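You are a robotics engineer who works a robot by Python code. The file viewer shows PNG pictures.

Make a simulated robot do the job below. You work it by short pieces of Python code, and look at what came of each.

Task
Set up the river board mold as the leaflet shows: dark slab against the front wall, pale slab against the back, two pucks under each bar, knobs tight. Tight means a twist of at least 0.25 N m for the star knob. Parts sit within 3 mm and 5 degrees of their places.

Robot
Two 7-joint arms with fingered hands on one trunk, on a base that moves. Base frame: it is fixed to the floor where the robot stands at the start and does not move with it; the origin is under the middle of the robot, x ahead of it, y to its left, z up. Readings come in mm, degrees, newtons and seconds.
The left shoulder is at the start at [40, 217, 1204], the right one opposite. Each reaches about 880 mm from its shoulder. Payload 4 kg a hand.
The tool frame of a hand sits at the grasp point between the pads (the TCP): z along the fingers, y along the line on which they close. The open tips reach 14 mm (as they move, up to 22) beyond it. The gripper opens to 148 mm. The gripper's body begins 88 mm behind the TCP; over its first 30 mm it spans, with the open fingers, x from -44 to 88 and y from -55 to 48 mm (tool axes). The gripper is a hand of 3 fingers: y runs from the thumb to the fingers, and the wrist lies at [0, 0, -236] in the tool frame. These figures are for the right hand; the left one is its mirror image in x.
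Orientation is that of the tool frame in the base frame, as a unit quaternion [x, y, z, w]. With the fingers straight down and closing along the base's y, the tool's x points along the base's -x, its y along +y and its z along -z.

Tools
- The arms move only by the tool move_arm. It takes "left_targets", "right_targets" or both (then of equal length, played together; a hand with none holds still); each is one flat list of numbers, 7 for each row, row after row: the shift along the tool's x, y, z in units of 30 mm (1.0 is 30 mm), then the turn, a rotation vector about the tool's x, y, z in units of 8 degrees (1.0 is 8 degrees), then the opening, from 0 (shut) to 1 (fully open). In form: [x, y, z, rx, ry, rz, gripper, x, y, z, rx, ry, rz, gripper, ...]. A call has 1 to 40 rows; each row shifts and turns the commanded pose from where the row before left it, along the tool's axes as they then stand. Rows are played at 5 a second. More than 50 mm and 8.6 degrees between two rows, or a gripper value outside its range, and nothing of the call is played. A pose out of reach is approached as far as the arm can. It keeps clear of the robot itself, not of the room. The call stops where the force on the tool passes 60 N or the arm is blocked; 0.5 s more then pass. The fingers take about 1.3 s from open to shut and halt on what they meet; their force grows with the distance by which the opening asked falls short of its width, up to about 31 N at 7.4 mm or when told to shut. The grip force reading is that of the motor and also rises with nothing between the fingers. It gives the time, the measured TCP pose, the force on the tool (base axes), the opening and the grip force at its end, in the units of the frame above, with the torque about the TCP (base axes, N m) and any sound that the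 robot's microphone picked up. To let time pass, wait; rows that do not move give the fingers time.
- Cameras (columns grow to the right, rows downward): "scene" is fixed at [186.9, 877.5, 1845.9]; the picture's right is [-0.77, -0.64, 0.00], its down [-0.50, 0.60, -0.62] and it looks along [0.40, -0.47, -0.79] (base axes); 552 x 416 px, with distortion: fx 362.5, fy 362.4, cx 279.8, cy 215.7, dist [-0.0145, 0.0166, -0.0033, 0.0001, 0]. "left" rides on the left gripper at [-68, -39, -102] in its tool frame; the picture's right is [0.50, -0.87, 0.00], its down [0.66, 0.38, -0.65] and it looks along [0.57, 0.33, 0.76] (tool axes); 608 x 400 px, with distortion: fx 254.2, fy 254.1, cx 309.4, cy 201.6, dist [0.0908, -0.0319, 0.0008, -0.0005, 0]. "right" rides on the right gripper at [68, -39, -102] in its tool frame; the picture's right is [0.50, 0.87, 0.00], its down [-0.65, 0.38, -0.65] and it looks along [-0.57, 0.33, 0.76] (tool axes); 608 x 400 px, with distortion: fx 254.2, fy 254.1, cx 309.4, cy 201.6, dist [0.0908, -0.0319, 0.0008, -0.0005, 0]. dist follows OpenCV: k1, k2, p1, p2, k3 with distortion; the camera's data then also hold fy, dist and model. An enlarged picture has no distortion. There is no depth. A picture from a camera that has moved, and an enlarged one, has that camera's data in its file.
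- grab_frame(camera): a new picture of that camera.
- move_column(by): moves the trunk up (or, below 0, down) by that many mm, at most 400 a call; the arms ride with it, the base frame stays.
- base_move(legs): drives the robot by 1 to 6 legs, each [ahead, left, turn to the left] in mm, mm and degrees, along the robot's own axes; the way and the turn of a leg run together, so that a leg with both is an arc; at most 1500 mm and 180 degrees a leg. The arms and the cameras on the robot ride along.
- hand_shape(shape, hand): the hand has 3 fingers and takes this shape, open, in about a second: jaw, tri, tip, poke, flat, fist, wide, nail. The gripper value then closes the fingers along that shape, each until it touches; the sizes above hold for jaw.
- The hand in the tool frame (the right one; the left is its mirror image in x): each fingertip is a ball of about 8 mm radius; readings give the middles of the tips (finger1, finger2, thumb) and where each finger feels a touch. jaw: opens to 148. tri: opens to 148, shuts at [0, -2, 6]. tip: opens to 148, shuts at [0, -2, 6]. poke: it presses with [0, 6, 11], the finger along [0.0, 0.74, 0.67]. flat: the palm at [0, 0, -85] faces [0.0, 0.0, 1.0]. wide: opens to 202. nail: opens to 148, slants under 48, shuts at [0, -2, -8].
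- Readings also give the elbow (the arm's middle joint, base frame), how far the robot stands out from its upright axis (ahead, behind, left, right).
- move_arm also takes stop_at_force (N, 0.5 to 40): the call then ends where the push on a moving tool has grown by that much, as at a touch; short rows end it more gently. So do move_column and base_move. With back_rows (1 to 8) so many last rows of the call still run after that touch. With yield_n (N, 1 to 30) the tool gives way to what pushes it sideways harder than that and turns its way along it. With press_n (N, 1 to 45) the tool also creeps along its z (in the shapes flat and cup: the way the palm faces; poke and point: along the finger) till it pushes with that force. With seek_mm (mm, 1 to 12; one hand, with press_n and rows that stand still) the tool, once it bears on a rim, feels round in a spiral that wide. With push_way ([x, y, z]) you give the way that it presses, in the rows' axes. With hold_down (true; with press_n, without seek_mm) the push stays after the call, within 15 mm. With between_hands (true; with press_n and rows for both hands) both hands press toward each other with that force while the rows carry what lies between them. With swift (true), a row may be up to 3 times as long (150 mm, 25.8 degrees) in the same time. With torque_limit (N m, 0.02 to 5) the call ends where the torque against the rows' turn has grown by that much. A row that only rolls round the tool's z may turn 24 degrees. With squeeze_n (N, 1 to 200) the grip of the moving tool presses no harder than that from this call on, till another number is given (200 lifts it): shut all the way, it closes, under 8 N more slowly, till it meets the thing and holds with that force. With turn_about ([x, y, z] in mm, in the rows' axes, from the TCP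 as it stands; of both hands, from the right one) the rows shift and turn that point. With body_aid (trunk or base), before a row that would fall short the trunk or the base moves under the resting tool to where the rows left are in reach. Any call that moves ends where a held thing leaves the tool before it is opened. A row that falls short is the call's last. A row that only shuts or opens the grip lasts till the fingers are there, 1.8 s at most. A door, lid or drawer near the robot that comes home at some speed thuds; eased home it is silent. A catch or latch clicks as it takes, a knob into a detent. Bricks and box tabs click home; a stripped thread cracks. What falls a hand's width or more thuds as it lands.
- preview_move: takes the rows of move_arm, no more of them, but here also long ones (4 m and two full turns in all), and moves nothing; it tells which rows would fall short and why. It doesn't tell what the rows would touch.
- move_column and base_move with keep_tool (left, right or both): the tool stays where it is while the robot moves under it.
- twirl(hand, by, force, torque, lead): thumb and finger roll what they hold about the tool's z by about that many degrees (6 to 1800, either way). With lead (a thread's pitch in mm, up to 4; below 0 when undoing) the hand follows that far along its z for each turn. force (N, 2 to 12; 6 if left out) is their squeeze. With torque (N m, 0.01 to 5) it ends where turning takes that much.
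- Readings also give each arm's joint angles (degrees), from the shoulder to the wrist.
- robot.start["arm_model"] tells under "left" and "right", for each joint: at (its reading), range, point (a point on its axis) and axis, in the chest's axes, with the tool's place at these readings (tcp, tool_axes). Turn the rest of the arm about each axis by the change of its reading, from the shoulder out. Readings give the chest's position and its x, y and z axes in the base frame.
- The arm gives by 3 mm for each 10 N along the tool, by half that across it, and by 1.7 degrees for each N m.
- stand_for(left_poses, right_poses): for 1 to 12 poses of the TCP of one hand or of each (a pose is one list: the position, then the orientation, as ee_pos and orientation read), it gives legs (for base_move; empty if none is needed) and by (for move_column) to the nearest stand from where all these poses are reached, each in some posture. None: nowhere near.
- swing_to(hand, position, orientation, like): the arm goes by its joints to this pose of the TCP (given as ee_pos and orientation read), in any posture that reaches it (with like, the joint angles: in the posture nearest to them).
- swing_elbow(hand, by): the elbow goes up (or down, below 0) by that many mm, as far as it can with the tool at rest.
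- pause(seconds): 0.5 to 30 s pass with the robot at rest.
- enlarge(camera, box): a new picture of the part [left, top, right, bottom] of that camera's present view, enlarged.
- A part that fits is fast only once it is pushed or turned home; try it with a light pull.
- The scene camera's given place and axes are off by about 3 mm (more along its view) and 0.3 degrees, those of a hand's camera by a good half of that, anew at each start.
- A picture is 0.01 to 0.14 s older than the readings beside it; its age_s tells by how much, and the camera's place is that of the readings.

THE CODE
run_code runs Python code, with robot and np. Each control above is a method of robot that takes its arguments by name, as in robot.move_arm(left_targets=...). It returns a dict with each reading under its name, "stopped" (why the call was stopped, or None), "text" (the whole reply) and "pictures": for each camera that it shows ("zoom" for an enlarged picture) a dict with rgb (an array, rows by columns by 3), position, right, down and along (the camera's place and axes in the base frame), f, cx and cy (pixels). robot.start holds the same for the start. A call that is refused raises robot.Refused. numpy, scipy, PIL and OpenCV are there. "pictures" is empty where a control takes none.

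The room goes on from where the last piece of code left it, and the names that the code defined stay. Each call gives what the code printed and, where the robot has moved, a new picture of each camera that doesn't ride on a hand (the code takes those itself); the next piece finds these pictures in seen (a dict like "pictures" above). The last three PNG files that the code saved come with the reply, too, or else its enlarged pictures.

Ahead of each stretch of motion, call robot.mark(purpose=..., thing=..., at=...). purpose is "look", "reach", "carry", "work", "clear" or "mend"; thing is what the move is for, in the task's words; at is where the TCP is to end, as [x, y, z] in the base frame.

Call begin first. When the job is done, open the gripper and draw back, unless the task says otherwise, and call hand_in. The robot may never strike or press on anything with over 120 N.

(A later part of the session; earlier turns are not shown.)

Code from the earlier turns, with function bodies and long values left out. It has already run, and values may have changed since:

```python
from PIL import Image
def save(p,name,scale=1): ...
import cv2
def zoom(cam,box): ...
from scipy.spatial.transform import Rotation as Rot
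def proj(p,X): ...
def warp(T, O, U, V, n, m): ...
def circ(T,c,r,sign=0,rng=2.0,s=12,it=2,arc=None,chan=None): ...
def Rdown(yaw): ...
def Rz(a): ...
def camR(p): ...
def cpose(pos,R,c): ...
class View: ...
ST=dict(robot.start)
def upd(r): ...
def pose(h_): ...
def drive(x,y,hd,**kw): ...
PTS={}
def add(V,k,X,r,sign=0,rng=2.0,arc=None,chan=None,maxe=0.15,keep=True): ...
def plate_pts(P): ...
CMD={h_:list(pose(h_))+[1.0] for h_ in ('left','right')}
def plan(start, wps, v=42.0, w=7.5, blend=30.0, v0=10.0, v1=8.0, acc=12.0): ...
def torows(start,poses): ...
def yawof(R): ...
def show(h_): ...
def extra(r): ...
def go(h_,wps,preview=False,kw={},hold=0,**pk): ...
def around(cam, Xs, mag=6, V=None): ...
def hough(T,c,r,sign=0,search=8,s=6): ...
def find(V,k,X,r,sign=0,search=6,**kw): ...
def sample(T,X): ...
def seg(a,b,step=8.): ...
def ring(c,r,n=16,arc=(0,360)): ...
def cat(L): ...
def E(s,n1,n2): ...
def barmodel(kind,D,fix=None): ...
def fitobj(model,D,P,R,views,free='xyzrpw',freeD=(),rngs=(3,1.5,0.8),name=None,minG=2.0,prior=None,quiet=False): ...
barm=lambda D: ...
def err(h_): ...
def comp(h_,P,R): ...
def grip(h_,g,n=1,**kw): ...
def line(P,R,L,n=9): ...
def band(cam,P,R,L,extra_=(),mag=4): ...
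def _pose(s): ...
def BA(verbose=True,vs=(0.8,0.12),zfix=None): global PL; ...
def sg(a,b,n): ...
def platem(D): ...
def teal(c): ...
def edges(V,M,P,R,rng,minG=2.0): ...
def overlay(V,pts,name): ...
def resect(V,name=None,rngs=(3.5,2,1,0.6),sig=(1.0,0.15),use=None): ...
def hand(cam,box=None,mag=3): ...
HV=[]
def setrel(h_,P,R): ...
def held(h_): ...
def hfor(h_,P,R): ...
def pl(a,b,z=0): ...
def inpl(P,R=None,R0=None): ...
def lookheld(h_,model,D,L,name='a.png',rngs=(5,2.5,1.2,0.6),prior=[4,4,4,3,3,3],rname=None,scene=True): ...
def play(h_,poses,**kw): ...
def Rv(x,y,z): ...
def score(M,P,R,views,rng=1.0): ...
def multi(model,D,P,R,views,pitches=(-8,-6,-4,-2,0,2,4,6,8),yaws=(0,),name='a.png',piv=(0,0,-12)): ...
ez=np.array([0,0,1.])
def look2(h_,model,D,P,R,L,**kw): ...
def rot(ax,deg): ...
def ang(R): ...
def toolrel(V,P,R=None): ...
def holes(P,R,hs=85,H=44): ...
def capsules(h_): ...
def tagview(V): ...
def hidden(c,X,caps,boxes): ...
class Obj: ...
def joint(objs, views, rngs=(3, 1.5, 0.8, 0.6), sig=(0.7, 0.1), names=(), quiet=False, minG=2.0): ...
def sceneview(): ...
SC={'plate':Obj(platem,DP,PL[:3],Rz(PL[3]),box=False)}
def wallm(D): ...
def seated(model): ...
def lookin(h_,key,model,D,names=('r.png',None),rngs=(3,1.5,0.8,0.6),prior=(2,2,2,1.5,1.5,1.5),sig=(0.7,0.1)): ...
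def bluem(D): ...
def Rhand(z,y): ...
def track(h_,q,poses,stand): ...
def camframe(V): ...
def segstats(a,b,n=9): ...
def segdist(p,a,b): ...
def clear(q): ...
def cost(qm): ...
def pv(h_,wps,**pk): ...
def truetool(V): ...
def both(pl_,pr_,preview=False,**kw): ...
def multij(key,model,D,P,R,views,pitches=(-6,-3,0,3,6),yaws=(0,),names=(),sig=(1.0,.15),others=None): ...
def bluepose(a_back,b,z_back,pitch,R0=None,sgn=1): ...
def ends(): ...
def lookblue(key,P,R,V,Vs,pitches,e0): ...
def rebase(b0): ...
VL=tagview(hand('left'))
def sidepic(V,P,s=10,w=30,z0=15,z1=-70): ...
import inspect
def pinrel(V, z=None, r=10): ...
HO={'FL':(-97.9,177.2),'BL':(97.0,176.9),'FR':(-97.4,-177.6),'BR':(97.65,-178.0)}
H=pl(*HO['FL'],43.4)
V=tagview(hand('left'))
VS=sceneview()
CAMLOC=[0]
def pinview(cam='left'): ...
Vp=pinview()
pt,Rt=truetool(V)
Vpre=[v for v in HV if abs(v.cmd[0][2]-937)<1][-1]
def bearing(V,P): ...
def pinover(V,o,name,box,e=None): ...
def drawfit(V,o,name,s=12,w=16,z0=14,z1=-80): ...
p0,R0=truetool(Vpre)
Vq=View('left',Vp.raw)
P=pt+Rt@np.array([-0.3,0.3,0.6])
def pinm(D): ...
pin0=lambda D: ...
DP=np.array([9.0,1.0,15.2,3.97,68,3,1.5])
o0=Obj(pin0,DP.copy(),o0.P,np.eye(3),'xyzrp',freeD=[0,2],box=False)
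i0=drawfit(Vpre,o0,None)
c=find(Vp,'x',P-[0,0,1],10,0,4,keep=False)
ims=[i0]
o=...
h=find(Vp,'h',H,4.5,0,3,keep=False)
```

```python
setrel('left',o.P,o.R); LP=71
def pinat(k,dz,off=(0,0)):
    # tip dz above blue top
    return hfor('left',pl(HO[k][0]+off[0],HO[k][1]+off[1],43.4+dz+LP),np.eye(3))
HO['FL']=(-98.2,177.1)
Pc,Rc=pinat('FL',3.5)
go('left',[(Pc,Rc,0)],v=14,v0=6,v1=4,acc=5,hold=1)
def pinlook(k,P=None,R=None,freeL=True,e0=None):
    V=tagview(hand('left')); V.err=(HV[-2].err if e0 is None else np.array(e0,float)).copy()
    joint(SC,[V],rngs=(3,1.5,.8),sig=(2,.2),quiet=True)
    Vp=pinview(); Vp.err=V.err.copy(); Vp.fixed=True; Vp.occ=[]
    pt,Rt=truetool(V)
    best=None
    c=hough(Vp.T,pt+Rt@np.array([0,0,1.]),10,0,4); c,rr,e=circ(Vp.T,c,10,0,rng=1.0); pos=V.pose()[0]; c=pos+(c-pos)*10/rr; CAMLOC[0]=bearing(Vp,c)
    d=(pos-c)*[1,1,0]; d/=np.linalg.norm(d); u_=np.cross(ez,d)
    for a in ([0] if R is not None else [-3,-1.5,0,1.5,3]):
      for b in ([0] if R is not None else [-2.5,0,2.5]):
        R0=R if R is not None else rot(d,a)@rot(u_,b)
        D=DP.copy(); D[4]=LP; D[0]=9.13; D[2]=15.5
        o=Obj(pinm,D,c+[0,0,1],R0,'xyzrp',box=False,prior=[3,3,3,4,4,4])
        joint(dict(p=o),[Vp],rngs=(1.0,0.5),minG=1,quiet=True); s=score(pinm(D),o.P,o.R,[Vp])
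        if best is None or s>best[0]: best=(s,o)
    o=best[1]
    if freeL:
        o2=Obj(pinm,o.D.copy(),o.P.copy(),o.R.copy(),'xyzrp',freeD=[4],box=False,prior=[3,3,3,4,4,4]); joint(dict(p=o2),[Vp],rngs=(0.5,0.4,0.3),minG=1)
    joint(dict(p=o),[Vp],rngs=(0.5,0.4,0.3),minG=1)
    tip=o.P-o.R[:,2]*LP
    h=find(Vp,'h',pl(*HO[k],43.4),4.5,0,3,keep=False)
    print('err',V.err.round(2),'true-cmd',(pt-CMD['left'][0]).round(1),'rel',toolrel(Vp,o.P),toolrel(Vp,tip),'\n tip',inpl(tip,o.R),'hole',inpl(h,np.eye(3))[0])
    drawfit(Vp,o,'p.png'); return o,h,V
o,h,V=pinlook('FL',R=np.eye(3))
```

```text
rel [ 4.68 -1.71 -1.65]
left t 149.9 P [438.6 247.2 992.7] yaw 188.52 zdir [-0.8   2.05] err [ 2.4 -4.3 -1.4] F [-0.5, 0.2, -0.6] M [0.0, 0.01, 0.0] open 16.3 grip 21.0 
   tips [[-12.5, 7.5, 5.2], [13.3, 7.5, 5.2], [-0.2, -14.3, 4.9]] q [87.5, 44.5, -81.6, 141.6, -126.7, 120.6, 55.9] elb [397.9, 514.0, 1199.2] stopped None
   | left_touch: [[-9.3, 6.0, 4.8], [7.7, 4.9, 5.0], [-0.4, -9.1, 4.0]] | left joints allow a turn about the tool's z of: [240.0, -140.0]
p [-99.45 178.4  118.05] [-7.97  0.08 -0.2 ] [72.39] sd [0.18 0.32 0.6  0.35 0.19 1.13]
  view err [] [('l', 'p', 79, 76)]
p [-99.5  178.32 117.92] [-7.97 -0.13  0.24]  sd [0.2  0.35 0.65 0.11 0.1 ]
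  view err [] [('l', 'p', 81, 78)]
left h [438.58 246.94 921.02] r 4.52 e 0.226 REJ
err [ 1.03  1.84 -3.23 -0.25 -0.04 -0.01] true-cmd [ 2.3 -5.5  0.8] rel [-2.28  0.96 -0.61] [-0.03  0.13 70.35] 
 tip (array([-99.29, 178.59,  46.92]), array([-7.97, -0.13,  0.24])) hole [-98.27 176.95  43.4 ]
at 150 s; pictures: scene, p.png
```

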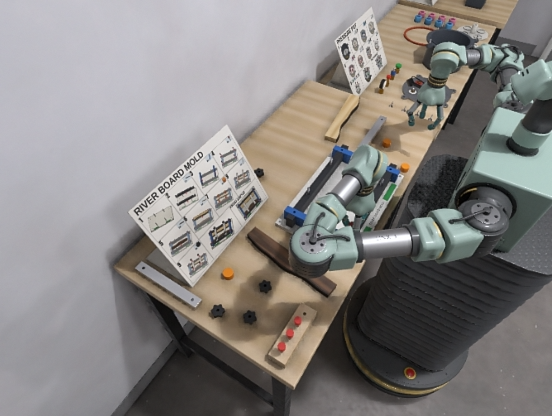

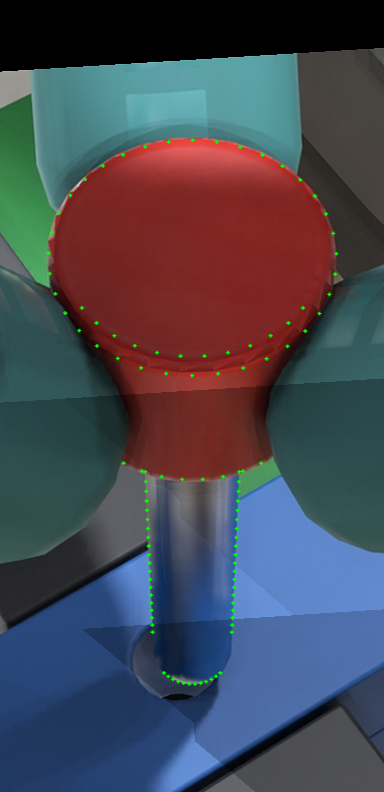

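```python
setrel('left',o.P,o.R)
Pc,Rc=pinat('FL',2.0); Pe,_=pinat('FL',-55.5)
r=go('left',[(Pc,Rc,0),(Pe,Rc,0)],v=5,v0=2.5,v1=3,acc=1.5,blend=1,kw=dict(stop_at_force=9))
print(inpl(*held('left')))
```

```text
rel [ 3.44 -0.43 -1.61]
left t 153.3 P [439.3 245.2 935.7] yaw 188.44 zdir [-0.71  1.98] err [ 1.7 -5.3  0.7] F [-1.6, 0.6, 7.3] M [-0.07, 0.0, -0.03] open 16.6 grip 30.7 
   tips [[-12.5, 7.5, 5.2], [11.3, 8.4, 4.9], [0.2, -12.9, 5.4]] q [80.5, 44.4, -87.4, 140.8, -135.8, 116.2, 57.2] elb [396.5, 512.8, 1166.3] stopped None
   | left_touch: [[-9.2, 6.2, 5.2], [9.9, 4.6, 7.0], [-1.3, -9.0, 5.4]] | left joints allow a turn about the tool's z of: [260.0, -140.0]
(array([-98.2, 177.1,  58.9]), array([-7.97,  0.  ,  0.  ]))
at 153 s; pictures: scene
```

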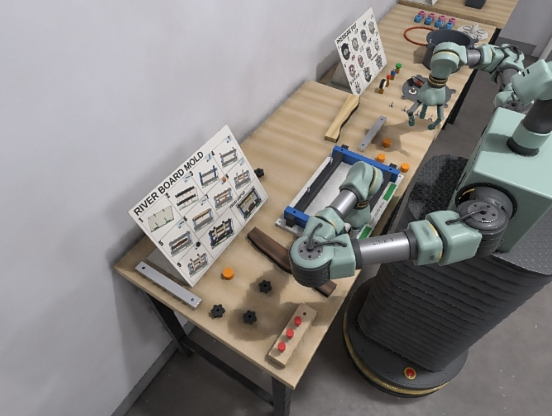

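```python
z=zoom('left',[265,135,355,205]); save(z,'z.png',1.5)
V=tagview(hand('left')); V.err=HV[-2].err.copy(); joint(SC,[V],rngs=(3,1.5,.8),sig=(2,.2),quiet=True)
pt,Rt=truetool(V); c=hough(V.T,pt+Rt@np.array([0,0,1.]),10,0,4); c,rr,e=circ(V.T,c,10,0,rng=1.0); pos=V.pose()[0]; c=pos+(c-pos)*10/rr
print(V.err.round(2),inpl(c+[0,0,1],np.eye(3)),rr,e)
```

```text
[ 0.62  2.29 -3.76 -0.19 -0.1  -0.06] (array([-98.3 , 175.59,  61.16]), array([-7.97,  0.  ,  0.  ])) 10.055195542353607 0.0913669196581024
at 153 s; pictures: z.png
```

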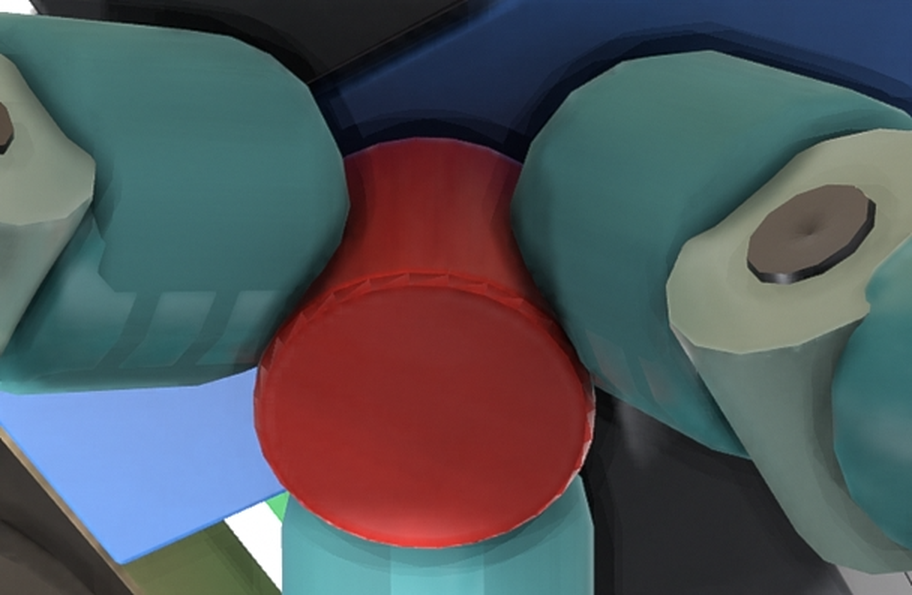

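```python
RP=Rdown(188.83); g32=32/148
def topin(k):
    robot.mark(purpose='clear',thing='red pin',at=list(np.round(CMD['left'][0]+[0,0,45])))
    grip('left',g32,1)
    t=np.array(PTS[k])+[-3.2,4.6,1.5]; t[2]=937.0
    robot.mark(purpose='reach',thing='red pin',at=list(np.round(PTS[k])))
    P0=CMD['left'][0]
    go('left',[(P0+[0,0,62],None,g32),(t+[0,0,62],RP,g32),(t,RP,g32)],v=44,v0=10,v1=5,acc=11,blend=35)
    V=hand('left',[230,90,390,230],6); pinrel(V); save(V.full,'l.png',1.5); return V
V=topin('p2')
q=proj(robot.grab_frame(camera='scene')['pictures']['scene'],H+[0,0,10])[0]; z=zoom('scene',[q[0]-30,q[1]-22,q[0]+30,q[1]+22]); save(z,'s.png',1.5)
```

```text
left t 155.8 P [441.4 245.9 936.7] yaw 188.44 zdir [-0.71  1.98] err [ 3.8 -4.6  1.7] F [0.5, 0.9, 3.0] M [-0.04, -0.01, 0.01] open 34.7 grip 0.1 
   tips [[-21.0, 12.0, 5.8], [20.9, 12.5, 5.9], [0.3, -24.8, 6.5]] q [80.6, 44.4, -87.2, 140.8, -135.6, 116.3, 57.2] elb [397.8, 513.1, 1166.9] stopped None
   | left_mean force: [-0.24, 0.28, 2.29] | left_touch: [-, [22.0, 8.1, 13.5], -] | right_mean force: [-0.05, 0.09, 0.04] | left joints allow a turn about the tool's z of: [250.0, -140.0]
left t 159.2 P [390.8 560.3 934.1] yaw 188.6 zdir [ 0.25 -0.06] err [ 2.6 -4.7 -2.9] F [0.1, 0.0, 0.2] M [-0.01, -0.01, 0.0] open 33.4 grip 0.2 
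   tips [[-21.0, 12.0, 5.8], [21.2, 11.8, 6.0], [0.0, -24.0, 6.5]] q [81.9, 92.8, -89.7, 116.7, -123.6, 99.2, -6.4] elb [112.5, 604.4, 1207.5] stopped None
   | left joints allow a turn about the tool's z of: [160.0, -180.0]
head [390.59 560.79 931.82] 9.86 0.05 rel [-1.74 -0.57 -0.  ] by radius [-1.03 -0.15  1.1 ]
at 159 s; pictures: scene, l.png, s.png
```

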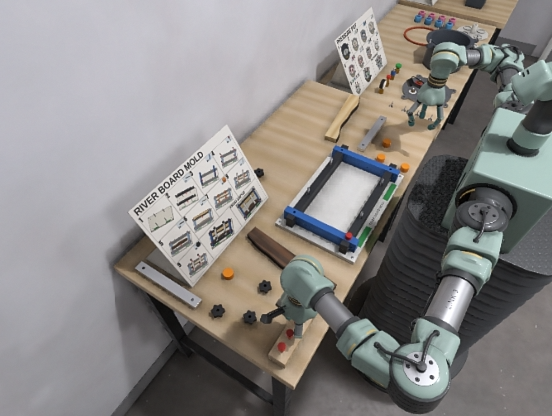

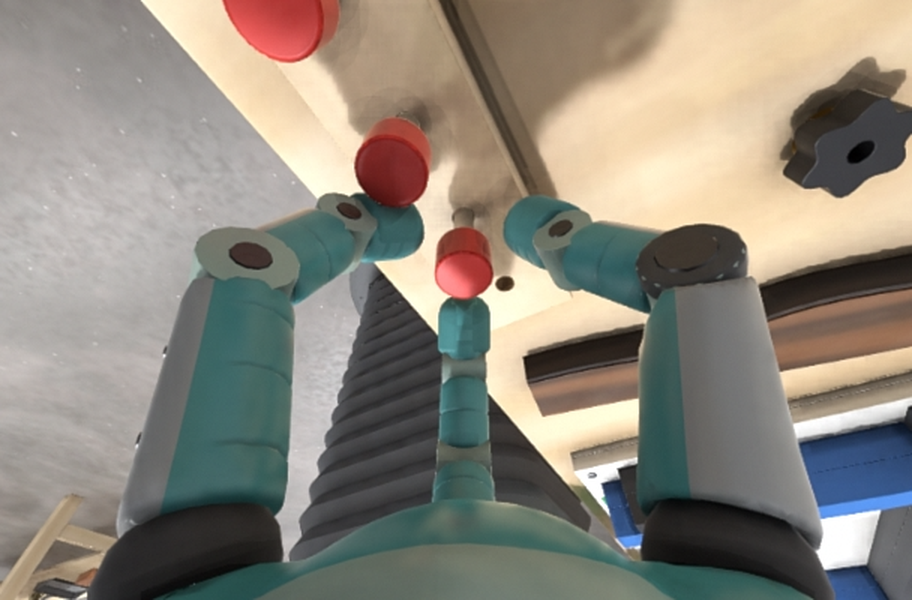

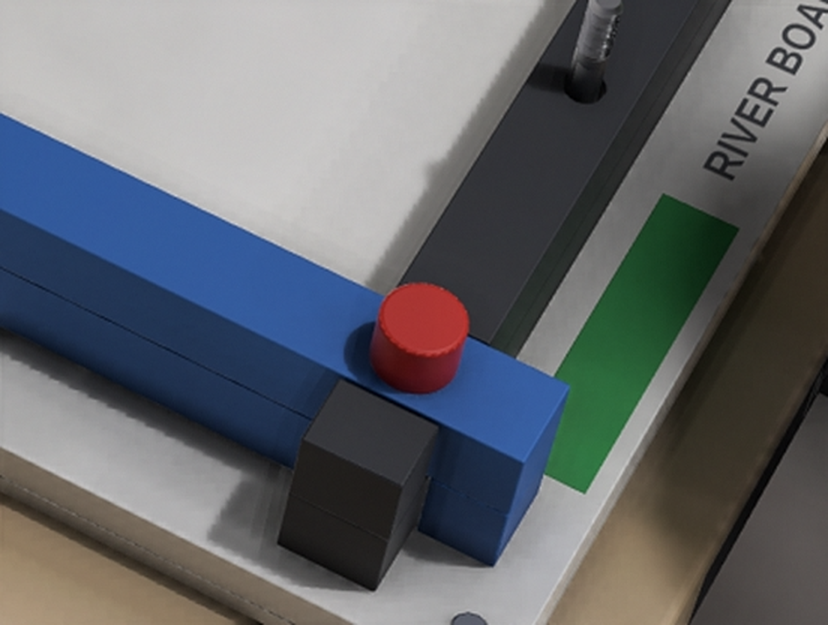

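```python
VS=sceneview(); c=find(VS,'pin',pl(*HO['FL'],58.4),10,0,3,keep=False); print(inpl(c,np.eye(3)))
def takepin(k,shift,off,R=None,via=()):
    P0=CMD['left'][0]+np.array(shift,float)
    play('left',[[P0,CMD['left'][1],0]])
    if ST['left_grip_force']<20: grip('left',0,2)
    if ST['left_grip_force']<15: print('NO GRIP'); return
    Hh=pl(*HO[k],43.4); robot.mark(purpose='carry',thing='red pin',at=list(np.round(Hh+[0,0,16])))
    go('left',[(P0+[0,0,88],None,0)]+list(via)+[(Hh+np.array(off)+[0,0,104],R,0),(Hh+np.array(off)+[0,0,79],R,0)],v0=6,acc=8,v=42,v1=5,hold=1)
Hh=pl(*HO['BL'],43.4); print(pv('left',[(CMD['left'][0]+[0,0,88],None,0),(Hh+[0,0,104],None,0),(Hh+[0,0,15],None,0)]))
takepin('BL',[0,0.9,0.7],[-2.3,5,0])
o,h,V=pinlook('BL',e0=[1,2.5,-3,-.2,0,0])
```

```text
scene pin [439.61 246.62 936.02] r 9.93 e 0.115 
(array([-97.3 , 176.49,  58.4 ]), array([-7.97,  0.  ,  0.  ]))
(17, 'every row is in reach')
left t 160.1 P [391.  562.1 934.4] yaw 188.6 zdir [ 0.25 -0.06] err [ 2.8 -3.8 -3.3] F [-0.9, -0.2, 0.8] M [-0.01, 0.0, 0.0] open 16.7 grip 10.8 
   tips [[-14.3, 8.3, 5.2], [14.0, 7.5, 6.3], [0.3, -16.4, 6.1]] q [81.9, 92.8, -89.6, 116.5, -123.6, 99.4, -6.6] elb [114.8, 602.9, 1208.6] stopped None
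   | left_touch: [[-8.7, 5.3, 5.4], [8.3, 4.8, 5.8], [-0.2, -10.7, 6.3]] | left joints allow a turn about the tool's z of: [160.0, -180.0]
left t 160.6 P [391.2 562.2 934.1] yaw 188.6 zdir [ 0.25 -0.06] err [ 3.  -3.7 -3.6] F [-1.1, -0.3, 0.3] M [0.03, -0.01, 0.0] open 18.5 grip 31.1 
   tips [[-12.2, 6.4, 4.8], [12.9, 6.9, 4.7], [-0.4, -14.2, 4.2]] q [81.9, 92.8, -89.6, 116.4, -123.6, 99.3, -6.6] elb [114.8, 602.9, 1208.6] stopped None
   | left_mean force: [-0.17, -0.12, -0.26] | left_touch: [[-8.1, 5.3, 4.9], [8.6, 5.5, 5.6], [1.6, -10.2, 4.2]] | right_mean force: [-0.12, 0.11, -0.36] | left joints allow a turn about the tool's z of: [160.0, -180.0]
left t 164.7 P [631.9 273.2 997.8] yaw 188.6 zdir [ 0.25 -0.06] err [ 2.2 -5.8 -2.2] F [-0.7, -0.1, -0.3] M [0.0, 0.0, 0.0] open 18.6 grip 30.9 
   tips [[-12.2, 6.4, 4.8], [12.1, 8.0, 5.0], [-0.4, -14.2, 4.2]] q [87.5, 36.1, -81.7, 98.1, -131.9, 119.3, 21.2] elb [434.7, 474.9, 1201.8] stopped None
   | left_touch: [[-7.8, 5.5, 5.1], [8.8, 4.8, 5.4], [1.6, -10.3, 4.0]] | left joints allow a turn about the tool's z of: [200.0, -170.0]
p [ 96.34 175.85 122.89] [-7.98  0.11 -1.47] [76.19] sd [0.13 0.3  0.53 0.39 0.17 1.34]
  view err [] [('l', 'p', 80, 78)]
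p [ 96.59 176.26 123.39] [-7.97 -0.42 -0.06]  sd [0.17 0.38 0.62 0.13 0.1 ]
  view err [] [('l', 'p', 73, 71)]
left h [631.46 273.66 921.02] r 4.8 e 0.077 
err [-0.81  3.35 -2.41 -0.19  0.23  0.04] true-cmd [ 1.9 -7.1 -0.2] rel [-1.38 -0.34 -1.17] [-1.46 -0.45 69.83] 
 tip (array([ 97.1 , 176.11,  52.39]), array([-7.97, -0.42, -0.06])) hole [ 96.45 176.67  43.4 ]
at 165 s; pictures: scene, p.png
```

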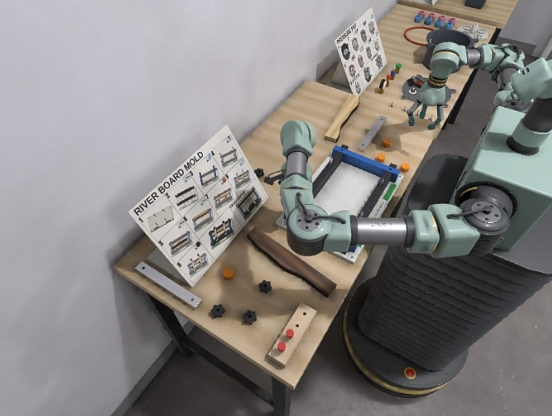

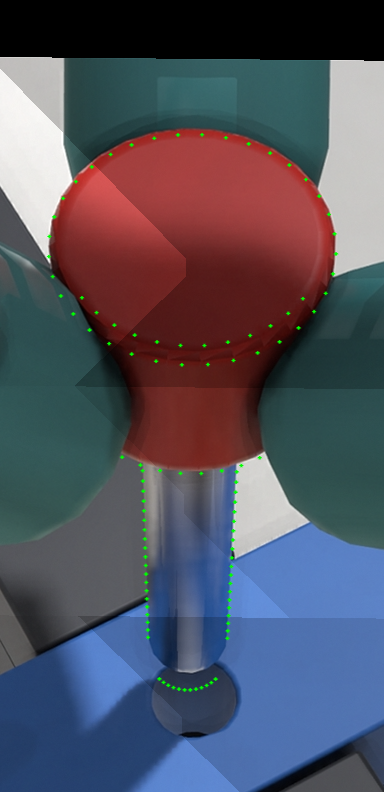

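```python
def pinfit(Vp,c,As,Bs):
    pos=Vp.pose()[0]; CAMLOC[0]=bearing(Vp,c); d=(pos-c)*[1,1,0]; d/=np.linalg.norm(d); u_=np.cross(ez,d); out=[]
    D=DP.copy(); D[4]=LP; D[0]=9.13; D[2]=15.5
    tipm=lambda D:[a[-12:] for a in pinm(D)]
    for a in As:
      for b in Bs:
        o=Obj(pinm,D,c+[0,0,1],rot(d,a)@rot(u_,b),'xyzrp',box=False,prior=[3,3,3,4,4,4])
        joint(dict(p=o),[Vp],rngs=(0.8,0.4),minG=1,quiet=True); s=score(pinm(D),o.P,o.R,[Vp]); s2=score(tipm(D),o.P,o.R,[Vp])
        out.append((s+2*s2,s,s2,o))
    out.sort(key=lambda x:-x[0]); 
    for x in out[:5]: print(round(x[1],1),round(x[2],1),*inpl(x[3].P-x[3].R[:,2]*LP,x[3].R))
    return out[0][3]
Vp=HV[-1]; o=pinfit(Vp,o.P-ez,[0],[-1,0,1,1.5,2,2.5,3,4])
drawfit(Vp,o,'p.png'); z=zoom('left',[289,100,329,132]); save(z,'z.png',1.3); print(toolrel(Vp,o.P),toolrel(Vp,o.P-o.R[:,2]*LP))
```

```text
75.0 12.0 [ 96.05 174.25  52.04] [-7.96  0.08 -1.38]
75.0 12.0 [ 96.03 174.2   51.93] [-7.97  0.08 -1.37]
75.0 12.0 [ 96.04 174.23  52.  ] [-7.97  0.09 -1.38]
75.0 12.0 [ 96.01 174.2   51.98] [-7.96  0.1  -1.4 ]
73.0 9.9 [ 97.07 176.06  52.22] [-7.97 -0.45 -0.02]
[-1.06 -0.13 -0.79] [ 0.38  0.63 70.19]
at 165 s; pictures: p.png, z.png
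```

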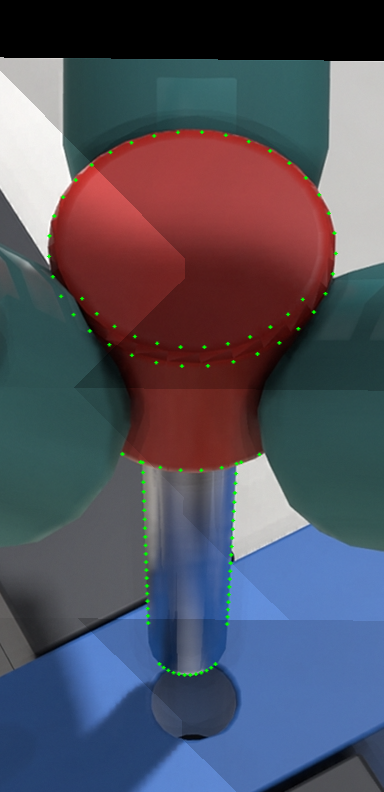

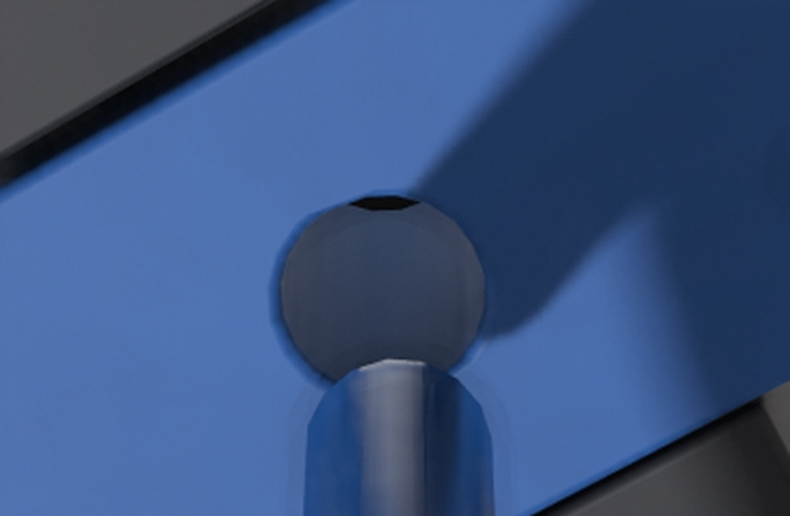

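```python
def pinlook(k,R=None,e0=None):
    V=tagview(hand('left')); V.err=(HV[-2].err if e0 is None else np.array(e0,float)).copy()
    joint(SC,[V],rngs=(3,1.5,.8),sig=(2,.2),quiet=True)
    Vp=pinview(); Vp.err=V.err.copy(); Vp.fixed=True; Vp.occ=[]
    pt,Rt=truetool(V)
    c=hough(Vp.T,pt+Rt@np.array([0,0,1.]),10,0,4); c,rr,e=circ(Vp.T,c,10,0,rng=1.0); pos=V.pose()[0]; c=pos+(c-pos)*10/rr
    o=pinfit(Vp,c,[-2,-1,0,1,2] if R is None else [0],[-3,-2,-1,0,1,2,3] if R is None else [-1,0,1])
    tip=o.P-o.R[:,2]*LP
    h=find(Vp,'h',pl(*HO[k],43.4),4.5,0,3,keep=False)
    print('err',V.err.round(2),'true-cmd',(pt-CMD['left'][0]).round(1),'rel',toolrel(Vp,o.P),toolrel(Vp,tip),'\n tip',inpl(tip,o.R),'hole',inpl(h,np.eye(3))[0])
    drawfit(Vp,o,'p.png'); setrel('left',o.P,o.R); return o,h,V
setrel('left',o.P,o.R); HO['BL']=(96.8,176.9)
Pc,Rc=pinat('BL',3)
go('left',[(Pc,Rc,0)],v=6,v0=4,v1=3,acc=3)
o,h,V=pinlook('BL',R=1)
```

```text
rel [ 6.25 -0.88 -0.62]
left t 165.6 P [632.  274.7 991.1] yaw 188.6 zdir [0.08 1.14] err [ 2.1 -5.3 -3.4] F [0.5, 0.1, -0.5] M [0.0, 0.01, 0.02] open 18.6 grip 31.5 
   tips [[-12.2, 6.4, 4.8], [12.1, 8.0, 5.0], [-0.4, -14.2, 4.2]] q [87.4, 35.8, -82.8, 98.1, -132.9, 119.3, 21.5] elb [437.7, 473.8, 1203.2] stopped None
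   | left_touch: [[-7.7, 5.1, 5.7], [9.5, 4.9, 5.3], [1.1, -10.4, 4.0]] | left joints allow a turn about the tool's z of: [200.0, -170.0]
73.4 8.6 [ 97.24 177.42  44.58] [-7.97  0.05 -0.01]
70.2 7.1 [ 97.69 178.14  44.64] [-7.97 -0.22  0.56]
67.9 3.7 [ 96.7  176.49  44.61] [-7.97  0.38 -0.8 ]
left h [631.46 273.72 921.02] r 4.83 e 0.127 
err [ 0.21  3.48 -2.49 -0.14  0.19  0.13] true-cmd [ 2.4 -6.3 -1.7] rel [-0.84  0.02 -0.37] [ 0.54  0.7  70.61] 
 tip (array([ 97.24, 177.42,  44.58]), array([-7.97,  0.05, -0.01])) hole [ 96.46 176.73  43.4 ]
rel [ 5.77 -1.38  1.22]
at 166 s; pictures: scene, p.png
```

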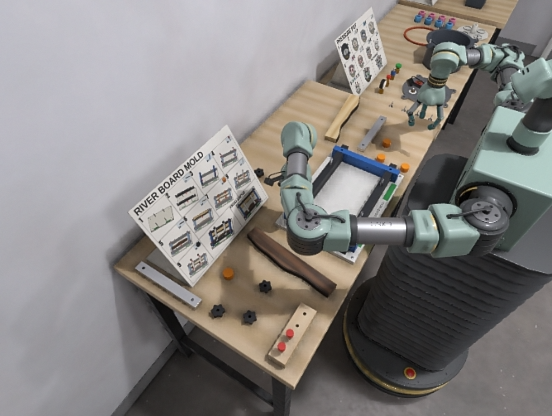

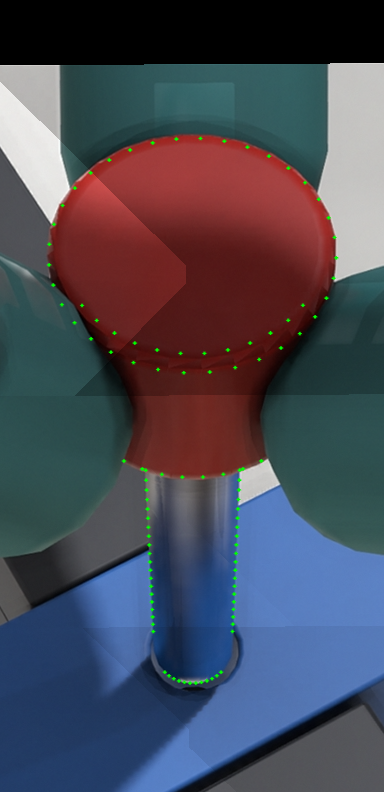

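```python
def pinin(k,dz0,end=-54.5):
    Pc,Rc=pinat(k,dz0); Pe,_=pinat(k,end)
    r=go('left',[(Pc,Rc,0),(Pe,Rc,0)],v=5,v0=2.5,v1=3,acc=1.5,blend=1,kw=dict(stop_at_force=9))
    print(inpl(*held('left'))); return r
def headtop():
    V=tagview(hand('left')); V.err=HV[-2].err.copy(); joint(SC,[V],rngs=(3,1.5,.8),sig=(2,.2),quiet=True)
    pt,Rt=truetool(V); c=hough(V.T,pt+Rt@np.array([0,0,1.]),10,0,4); c,rr,e=circ(V.T,c,10,0,rng=1.0); pos=V.pose()[0]; c=pos+(c-pos)*10/rr
    print('head top',V.err.round(2),inpl(c+[0,0,1],np.eye(3))[0],rr,e); return V
pinin('BL',0); headtop();
```

```text
left t 168.7 P [630.4 273.1 936.4] yaw 188.59 zdir [0.23 1.32] err [ 0.9 -6.3 -2.5] F [1.7, 0.2, -0.4] M [-0.01, -0.01, 0.03] open 18.5 grip 30.8 
   tips [[-11.8, 8.3, 5.3], [12.9, 8.4, 4.3], [-0.4, -14.2, 4.2]] q [81.3, 35.6, -83.5, 98.0, -135.5, 113.9, 24.2] elb [435.7, 474.1, 1169.8] stopped None
   | left_touch: [[-7.5, 5.8, 4.0], [9.1, 4.4, 5.5], [0.6, -9.9, 4.1]] | left joints allow a turn about the tool's z of: [210.0, -170.0]
(array([ 96.8, 176.9,  59.9]), array([-7.97,  0.  ,  0.  ]))
head top [ 0.27  2.12 -1.97 -0.09  0.17  0.03] [ 96.42 176.22  62.59] 10.096323043237982 0.06463757750757715
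at 169 s; pictures: scene, 1441_zoom.png, 1442_zoom.png, 1443_zoom.png
```

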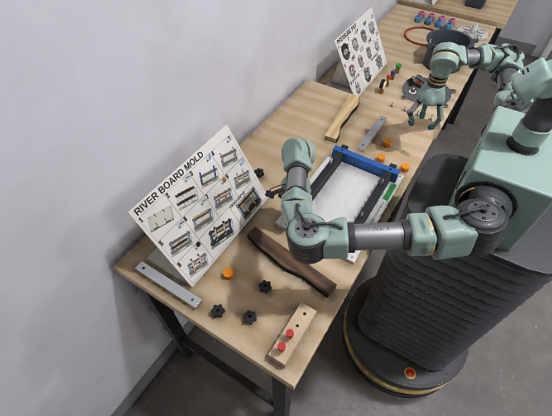

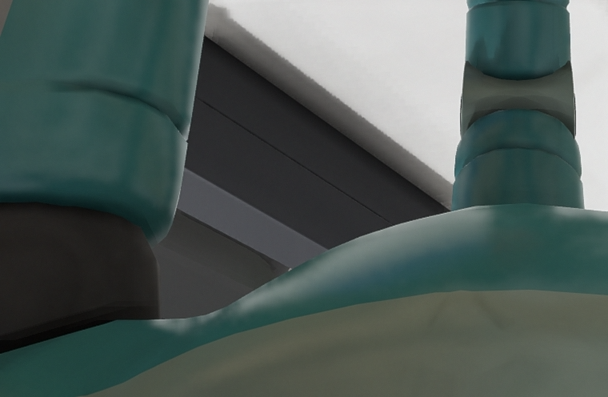

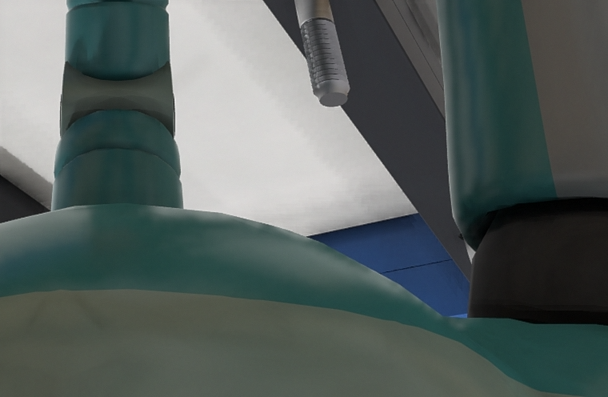

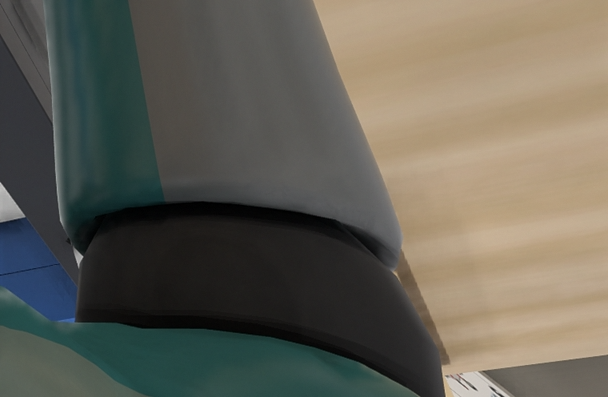

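```python
P0=CMD['left'][0].copy(); play('left',[[P0-ez*d,CMD['left'][1],0] for d in (1.5,3)],stop_at_force=4)
V=topin('p3')
q=proj(robot.grab_frame(camera='scene')['pictures']['scene'],pl(*HO['BL'],50))[0]; z=zoom('scene',[q[0]-30,q[1]-22,q[0]+30,q[1]+22]); save(z,'s.png',1.2)
VS=sceneview(); c=find(VS,'pin',pl(*HO['BL'],59.4),10,0,3,keep=False); print(inpl(c,np.eye(3)))
```

```text
left t 169.3 P [631.6 272.9 936. ] yaw 188.59 zdir [0.23 1.32] err [ 2.1 -6.5  0.1] F [0.3, 1.0, 2.4] M [-0.02, 0.01, 0.01] open 18.6 grip 30.8 
   tips [[-12.3, 8.0, 4.1], [12.9, 8.4, 4.3], [-0.4, -14.2, 4.2]] q [81.1, 35.6, -83.5, 97.8, -135.5, 113.7, 24.2] elb [439.0, 470.2, 1169.1] stopped None
   | left_touch: [[-7.9, 6.5, 4.0], [9.5, 5.0, 5.5], [0.8, -9.6, 3.9]] | left joints allow a turn about the tool's z of: [210.0, -170.0]
left t 171.0 P [631.8 273.9 936.6] yaw 188.59 zdir [0.4  1.17] err [ 2.3 -5.5  0.7] F [1.0, 1.3, 6.3] M [-0.04, -0.01, 0.02] open 35.2 grip 0.0 
   tips [[-21.9, 12.4, 6.0], [22.1, 12.8, 5.2], [0.0, -25.6, 6.2]] q [81.2, 35.5, -83.4, 97.8, -135.5, 113.7, 24.2] elb [439.0, 470.2, 1169.1] stopped None
   | left_mean force: [0.2, 0.85, 3.86] | left_touch: [[-20.2, 12.7, 14.9], [21.7, 9.7, 15.2], [5.0, -29.4, 15.1]] | right_mean force: [-0.05, 0.2, 0.05] | left joints allow a turn about the tool's z of: [210.0, -170.0]
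left t 174.8 P [385.2 601.2 934.1] yaw 188.35 zdir [ 0.17 -0.15] err [ 2.5 -3.3 -2.9] F [0.2, 0.4, 1.0] M [-0.03, 0.02, -0.03] open 32.4 grip 0.1 
   tips [[-21.0, 12.4, 6.2], [21.5, 11.8, 5.8], [-0.9, -24.4, 6.6]] q [81.2, 94.3, -88.9, 109.3, -122.1, 98.9, -15.3] elb [104.0, 603.2, 1207.0] stopped None
   | left joints allow a turn about the tool's z of: [150.0, -180.0]
head [384.83 600.87 932.24] 9.87 0.061 rel [ 0.23 -0.54  0.  ] by radius [ 0.92 -0.15  1.03]
scene pin [632.24 274.24 937.02] r 9.94 e 0.099 
(array([ 97.3 , 177.14,  59.4 ]), array([-7.97,  0.  ,  0.  ]))
at 175 s; pictures: scene, l.png, s.png
```

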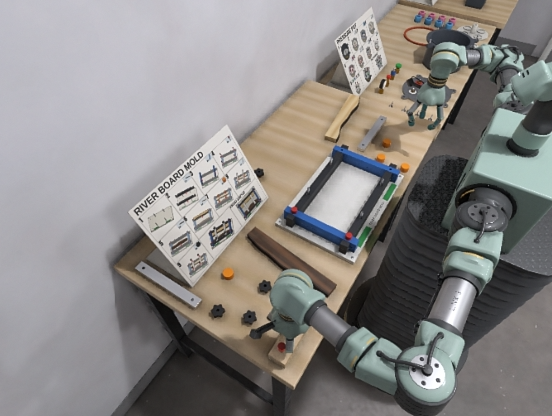

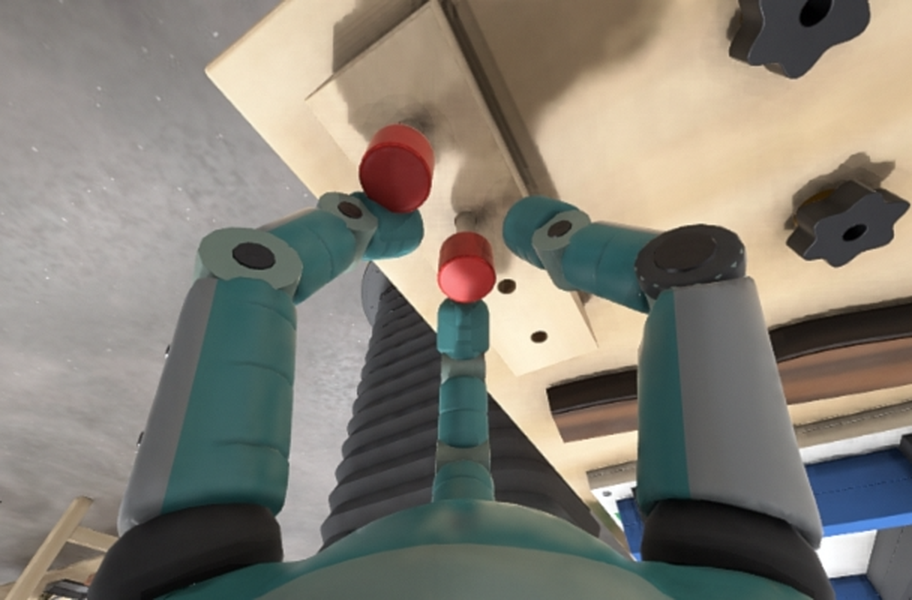

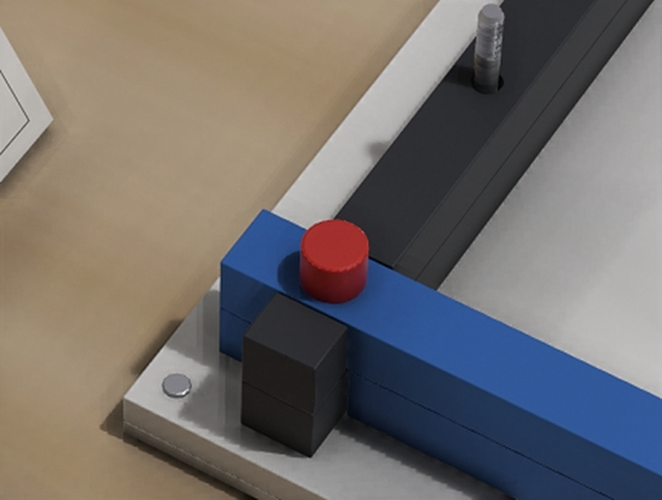

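```python
P0=CMD['left'][0]
for k in('FR','BR'):
  for yaw in (188.8,160,140):
    Hh=pl(*HO[k],43.4); R=Rdown(yaw)
    w=[(P0+[0,0,125],None,0),(Hh+[0,0,138],R,0),(Hh+[0,0,15],R,0)]
    poses=plan(CMD['left'],w,v0=6,acc=8,v=44,v1=5); t=robot.preview_move(left_targets=torows(CMD['left'],poses[:40]))['text']; print(k,yaw,len(poses),t[:500])
```

```text
FR 188.8 28 every row is in reach
left fingertips at the last pose, as now bent (base frame): [[473.0, -89.0, 928.0], [480.0, -131.0, 928.0], [512.0, -104.0, 928.0]]
FR 160 28 every row is in reach
left fingertips at the last pose, as now bent (base frame): [[483.0, -85.0, 928.0], [469.0, -124.0, 928.0], [510.0, -117.0, 928.0]]
FR 140 28 every row is in reach
left fingertips at the last pose, as now bent (base frame): [[493.0, -85.0, 928.0], [465.0, -117.0, 928.0], [506.0, -124.0, 928.0]]
BR 188.8 28 every row is in reach
left fingertips at the last pose, as now bent (base frame): [[666.0, -64.0, 929.0], [672.0, -105.0, 929.0], [705.0, -79.0, 929.0]]
BR 160 28 every row is in reach
left fingertips at the last pose, as now bent (base frame): [[677.0, -59.0, 929.0], [662.0, -98.0, 929.0], [703.0, -91.0, 929.0]]
BR 140 28 every row is in reach
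left fingertips at the last pose, as now bent (base frame): [[686.0, -59.0, 929.0], [659.0, -91.0, 929.0], [700.0, -98.0, 929.0]]
at 175 s; pictures: scene
```

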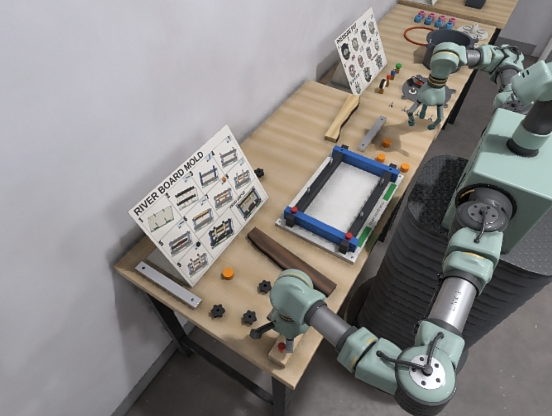

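```python
def takepin(k,shift,off,R=None,zc=1058):
    P0=CMD['left'][0]+np.array(shift,float)
    play('left',[[P0,CMD['left'][1],0]]*2)
    if ST['left_grip_force']<20: grip('left',0,2)
    if ST['left_grip_force']<15: print('NO GRIP'); return
    Hh=pl(*HO[k],43.4)+np.array(off); robot.mark(purpose='carry',thing='red pin',at=list(np.round(pl(*HO[k],60))))
    mid=P0+(Hh-P0)*0.35; mid[2]=zc
    go('left',[(P0+[0,0,90],None,0),(mid,None,0),([Hh[0],Hh[1],zc-5],R,0),(Hh+[0,0,79],R,0)],v0=6,acc=9,v=45,v1=5,hold=1,blend=35)
takepin('FR',[0,-0.8,1.5],[-2.5,5,1])
o,h,V=pinlook('FR',e0=[0.5,2.5,-2.5,-.2,0.1,0])
```

```text
left t 175.7 P [385.  600.6 935.3] yaw 188.35 zdir [ 0.17 -0.15] err [ 2.3 -3.1 -3.2] F [0.1, 0.1, -0.4] M [0.03, 0.06, -0.06] open 14.1 grip 30.6 
   tips [[-12.5, 6.8, 6.0], [13.8, 7.5, 5.5], [-0.1, -15.5, 6.0]] q [81.3, 94.3, -88.7, 109.6, -122.2, 99.2, -15.2] elb [103.8, 603.1, 1208.3] stopped None
   | left_touch: [[-8.1, 4.8, 5.9], [8.4, 5.4, 6.0], [1.3, -9.4, 6.2]] | left joints allow a turn about the tool's z of: [150.0, -180.0]
left t 181.7 P [ 482.6 -104.8 1000.7] yaw 188.35 zdir [0.16 0.01] err [-3.5 -5.7 -0.3] F [-0.4, -0.3, -0.5] M [0.02, 0.04, 0.0] open 17.6 grip 31.5 
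   tips [[-10.9, 7.4, 5.3], [12.7, 6.8, 5.0], [-0.4, -13.4, 4.0]] q [86.8, -14.5, -82.4, 98.9, -134.4, 122.3, 70.6] elb [517.2, 171.0, 1196.6] stopped None
   | left_touch: [[-6.9, 5.8, 4.5], [9.6, 5.5, 4.7], [0.8, -10.2, 3.9]] | left joints allow a turn about the tool's z of: [250.0, -120.0]
62.6 11.9 [-102.42 -176.35   54.05] [-7.98 -0.54  1.19]
61.6 11.9 [-102.42 -176.35   54.08] [-7.98 -0.54  1.18]
61.1 11.9 [-102.37 -176.42   54.04] [-7.95 -0.6   1.15]
63.4 10.5 [-101.42 -174.56   54.31] [-8.   -1.08  2.6 ]
56.5 11.6 [-102.3  -176.65   53.92] [-7.96 -0.73  1.03]
left h [ 488.66 -104.09  921.02] r 4.65 e 0.096 
err [ 0.88  2.77 -2.49 -0.05 -0.04  0.01] true-cmd [-3.5 -5.8  1.6] rel [ 0.18 -0.13 -0.03] [-1.22 -0.93 70.95] 
 tip (array([-102.42, -176.35,   54.05]), array([-7.98, -0.54,  1.19])) hole [ -97.35 -177.63   43.4 ]
rel [ 5.35  4.19 -1.63]
at 182 s; pictures: scene, p.png
```

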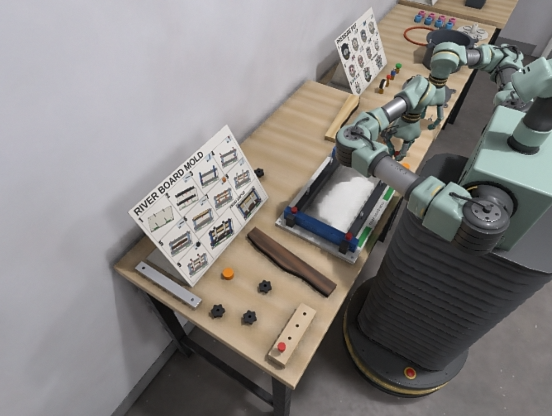

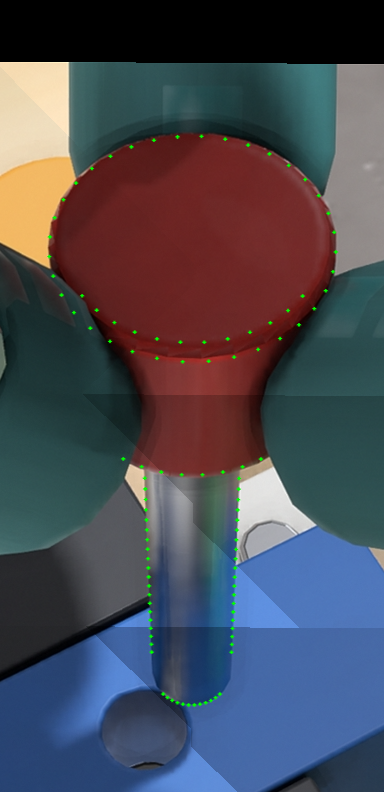

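```python
Pc,Rc=pinat('FR',3.5)
go('left',[(Pc,Rc,0)],v=6,v0=4,v1=3,acc=3)
o,h,V=pinlook('FR',R=1)
```

```text
left t 182.8 P [ 489.1 -102.7  993.8] yaw 188.43 zdir [-0.49 -1.09] err [-2.8 -4.5  0.1] F [-0.1, -0.4, 0.5] M [0.03, 0.02, 0.0] open 17.6 grip 31.1 
   tips [[-10.9, 7.4, 5.3], [12.7, 6.8, 5.0], [-0.4, -13.4, 4.0]] q [85.6, -13.6, -82.6, 98.2, -134.6, 120.8, 69.7] elb [516.2, 179.3, 1190.9] stopped None
   | left_touch: [[-7.0, 4.7, 5.4], [8.8, 4.7, 5.7], [1.4, -9.8, 3.8]] | left joints allow a turn about the tool's z of: [250.0, -120.0]
65.4 11.8 [ -96.72 -177.27   46.79] [-7.97  0.03  0.23]
65.3 11.8 [ -96.68 -177.2    46.88] [-7.97  0.02  0.24]
54.4 4.5 [ -97.72 -179.13   46.61] [-7.98  0.53 -1.15]
left h [ 488.48 -104.24  921.02] r 4.85 e 0.118 
err [ 1.72  2.65 -2.26 -0.05 -0.12 -0.02] true-cmd [-2.8 -5.5  1.7] rel [ 0.25 -0.12  0.05] [-1.21 -0.9  71.04] 
 tip (array([ -96.72, -177.27,   46.79]), array([-7.97,  0.03,  0.23])) hole [ -97.55 -177.76   43.4 ]
rel [ 5.31  3.51 -1.53]
at 183 s; pictures: scene, p.png
```

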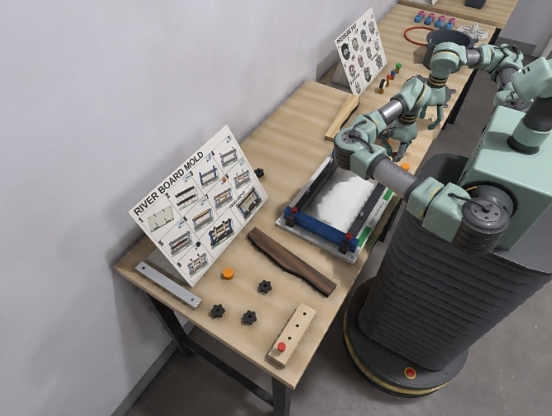

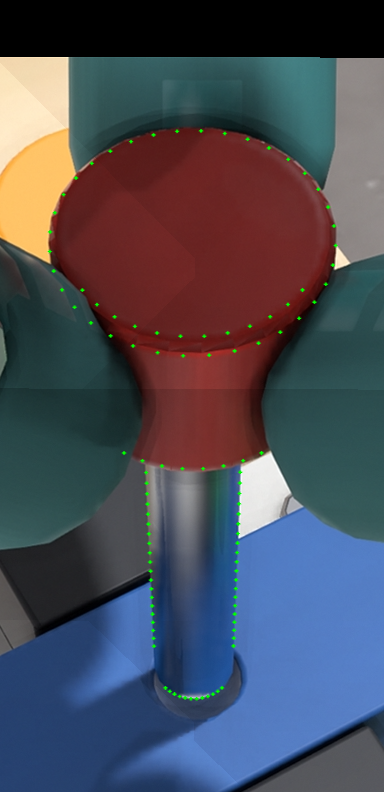

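```python
pinin('FR',1.5,-55.5); headtop(); z=zoom('left',[265,135,355,205]); save(z,'z.png',1)
```

```text
left t 186.2 P [ 490.3 -102.5  936.7] yaw 188.43 zdir [-0.29 -1.57] err [-0.9 -4.2  1.9] F [-2.1, -1.1, 6.5] M [-0.04, 0.08, -0.02] open 18.0 grip 30.8 
   tips [[-10.9, 7.4, 5.3], [12.7, 6.8, 5.0], [-0.4, -13.4, 4.0]] q [79.4, -12.7, -87.8, 98.1, -138.4, 115.6, 71.4] elb [511.9, 185.3, 1149.4] stopped None
   | left_touch: [[-8.1, 5.2, 6.0], [9.3, 5.9, 5.3], [0.0, -10.0, 4.1]] | left joints allow a turn about the tool's z of: [260.0, -120.0]
(array([ -97.4, -177.6,   58.9]), array([-7.97,  0.  ,  0.  ]))
head top [ 0.23  3.59 -2.66 -0.09  0.23  0.3 ] [ -96.34 -176.98   61.15] 10.158855953998286 0.1181693862797264
at 186 s; pictures: scene, z.png
```

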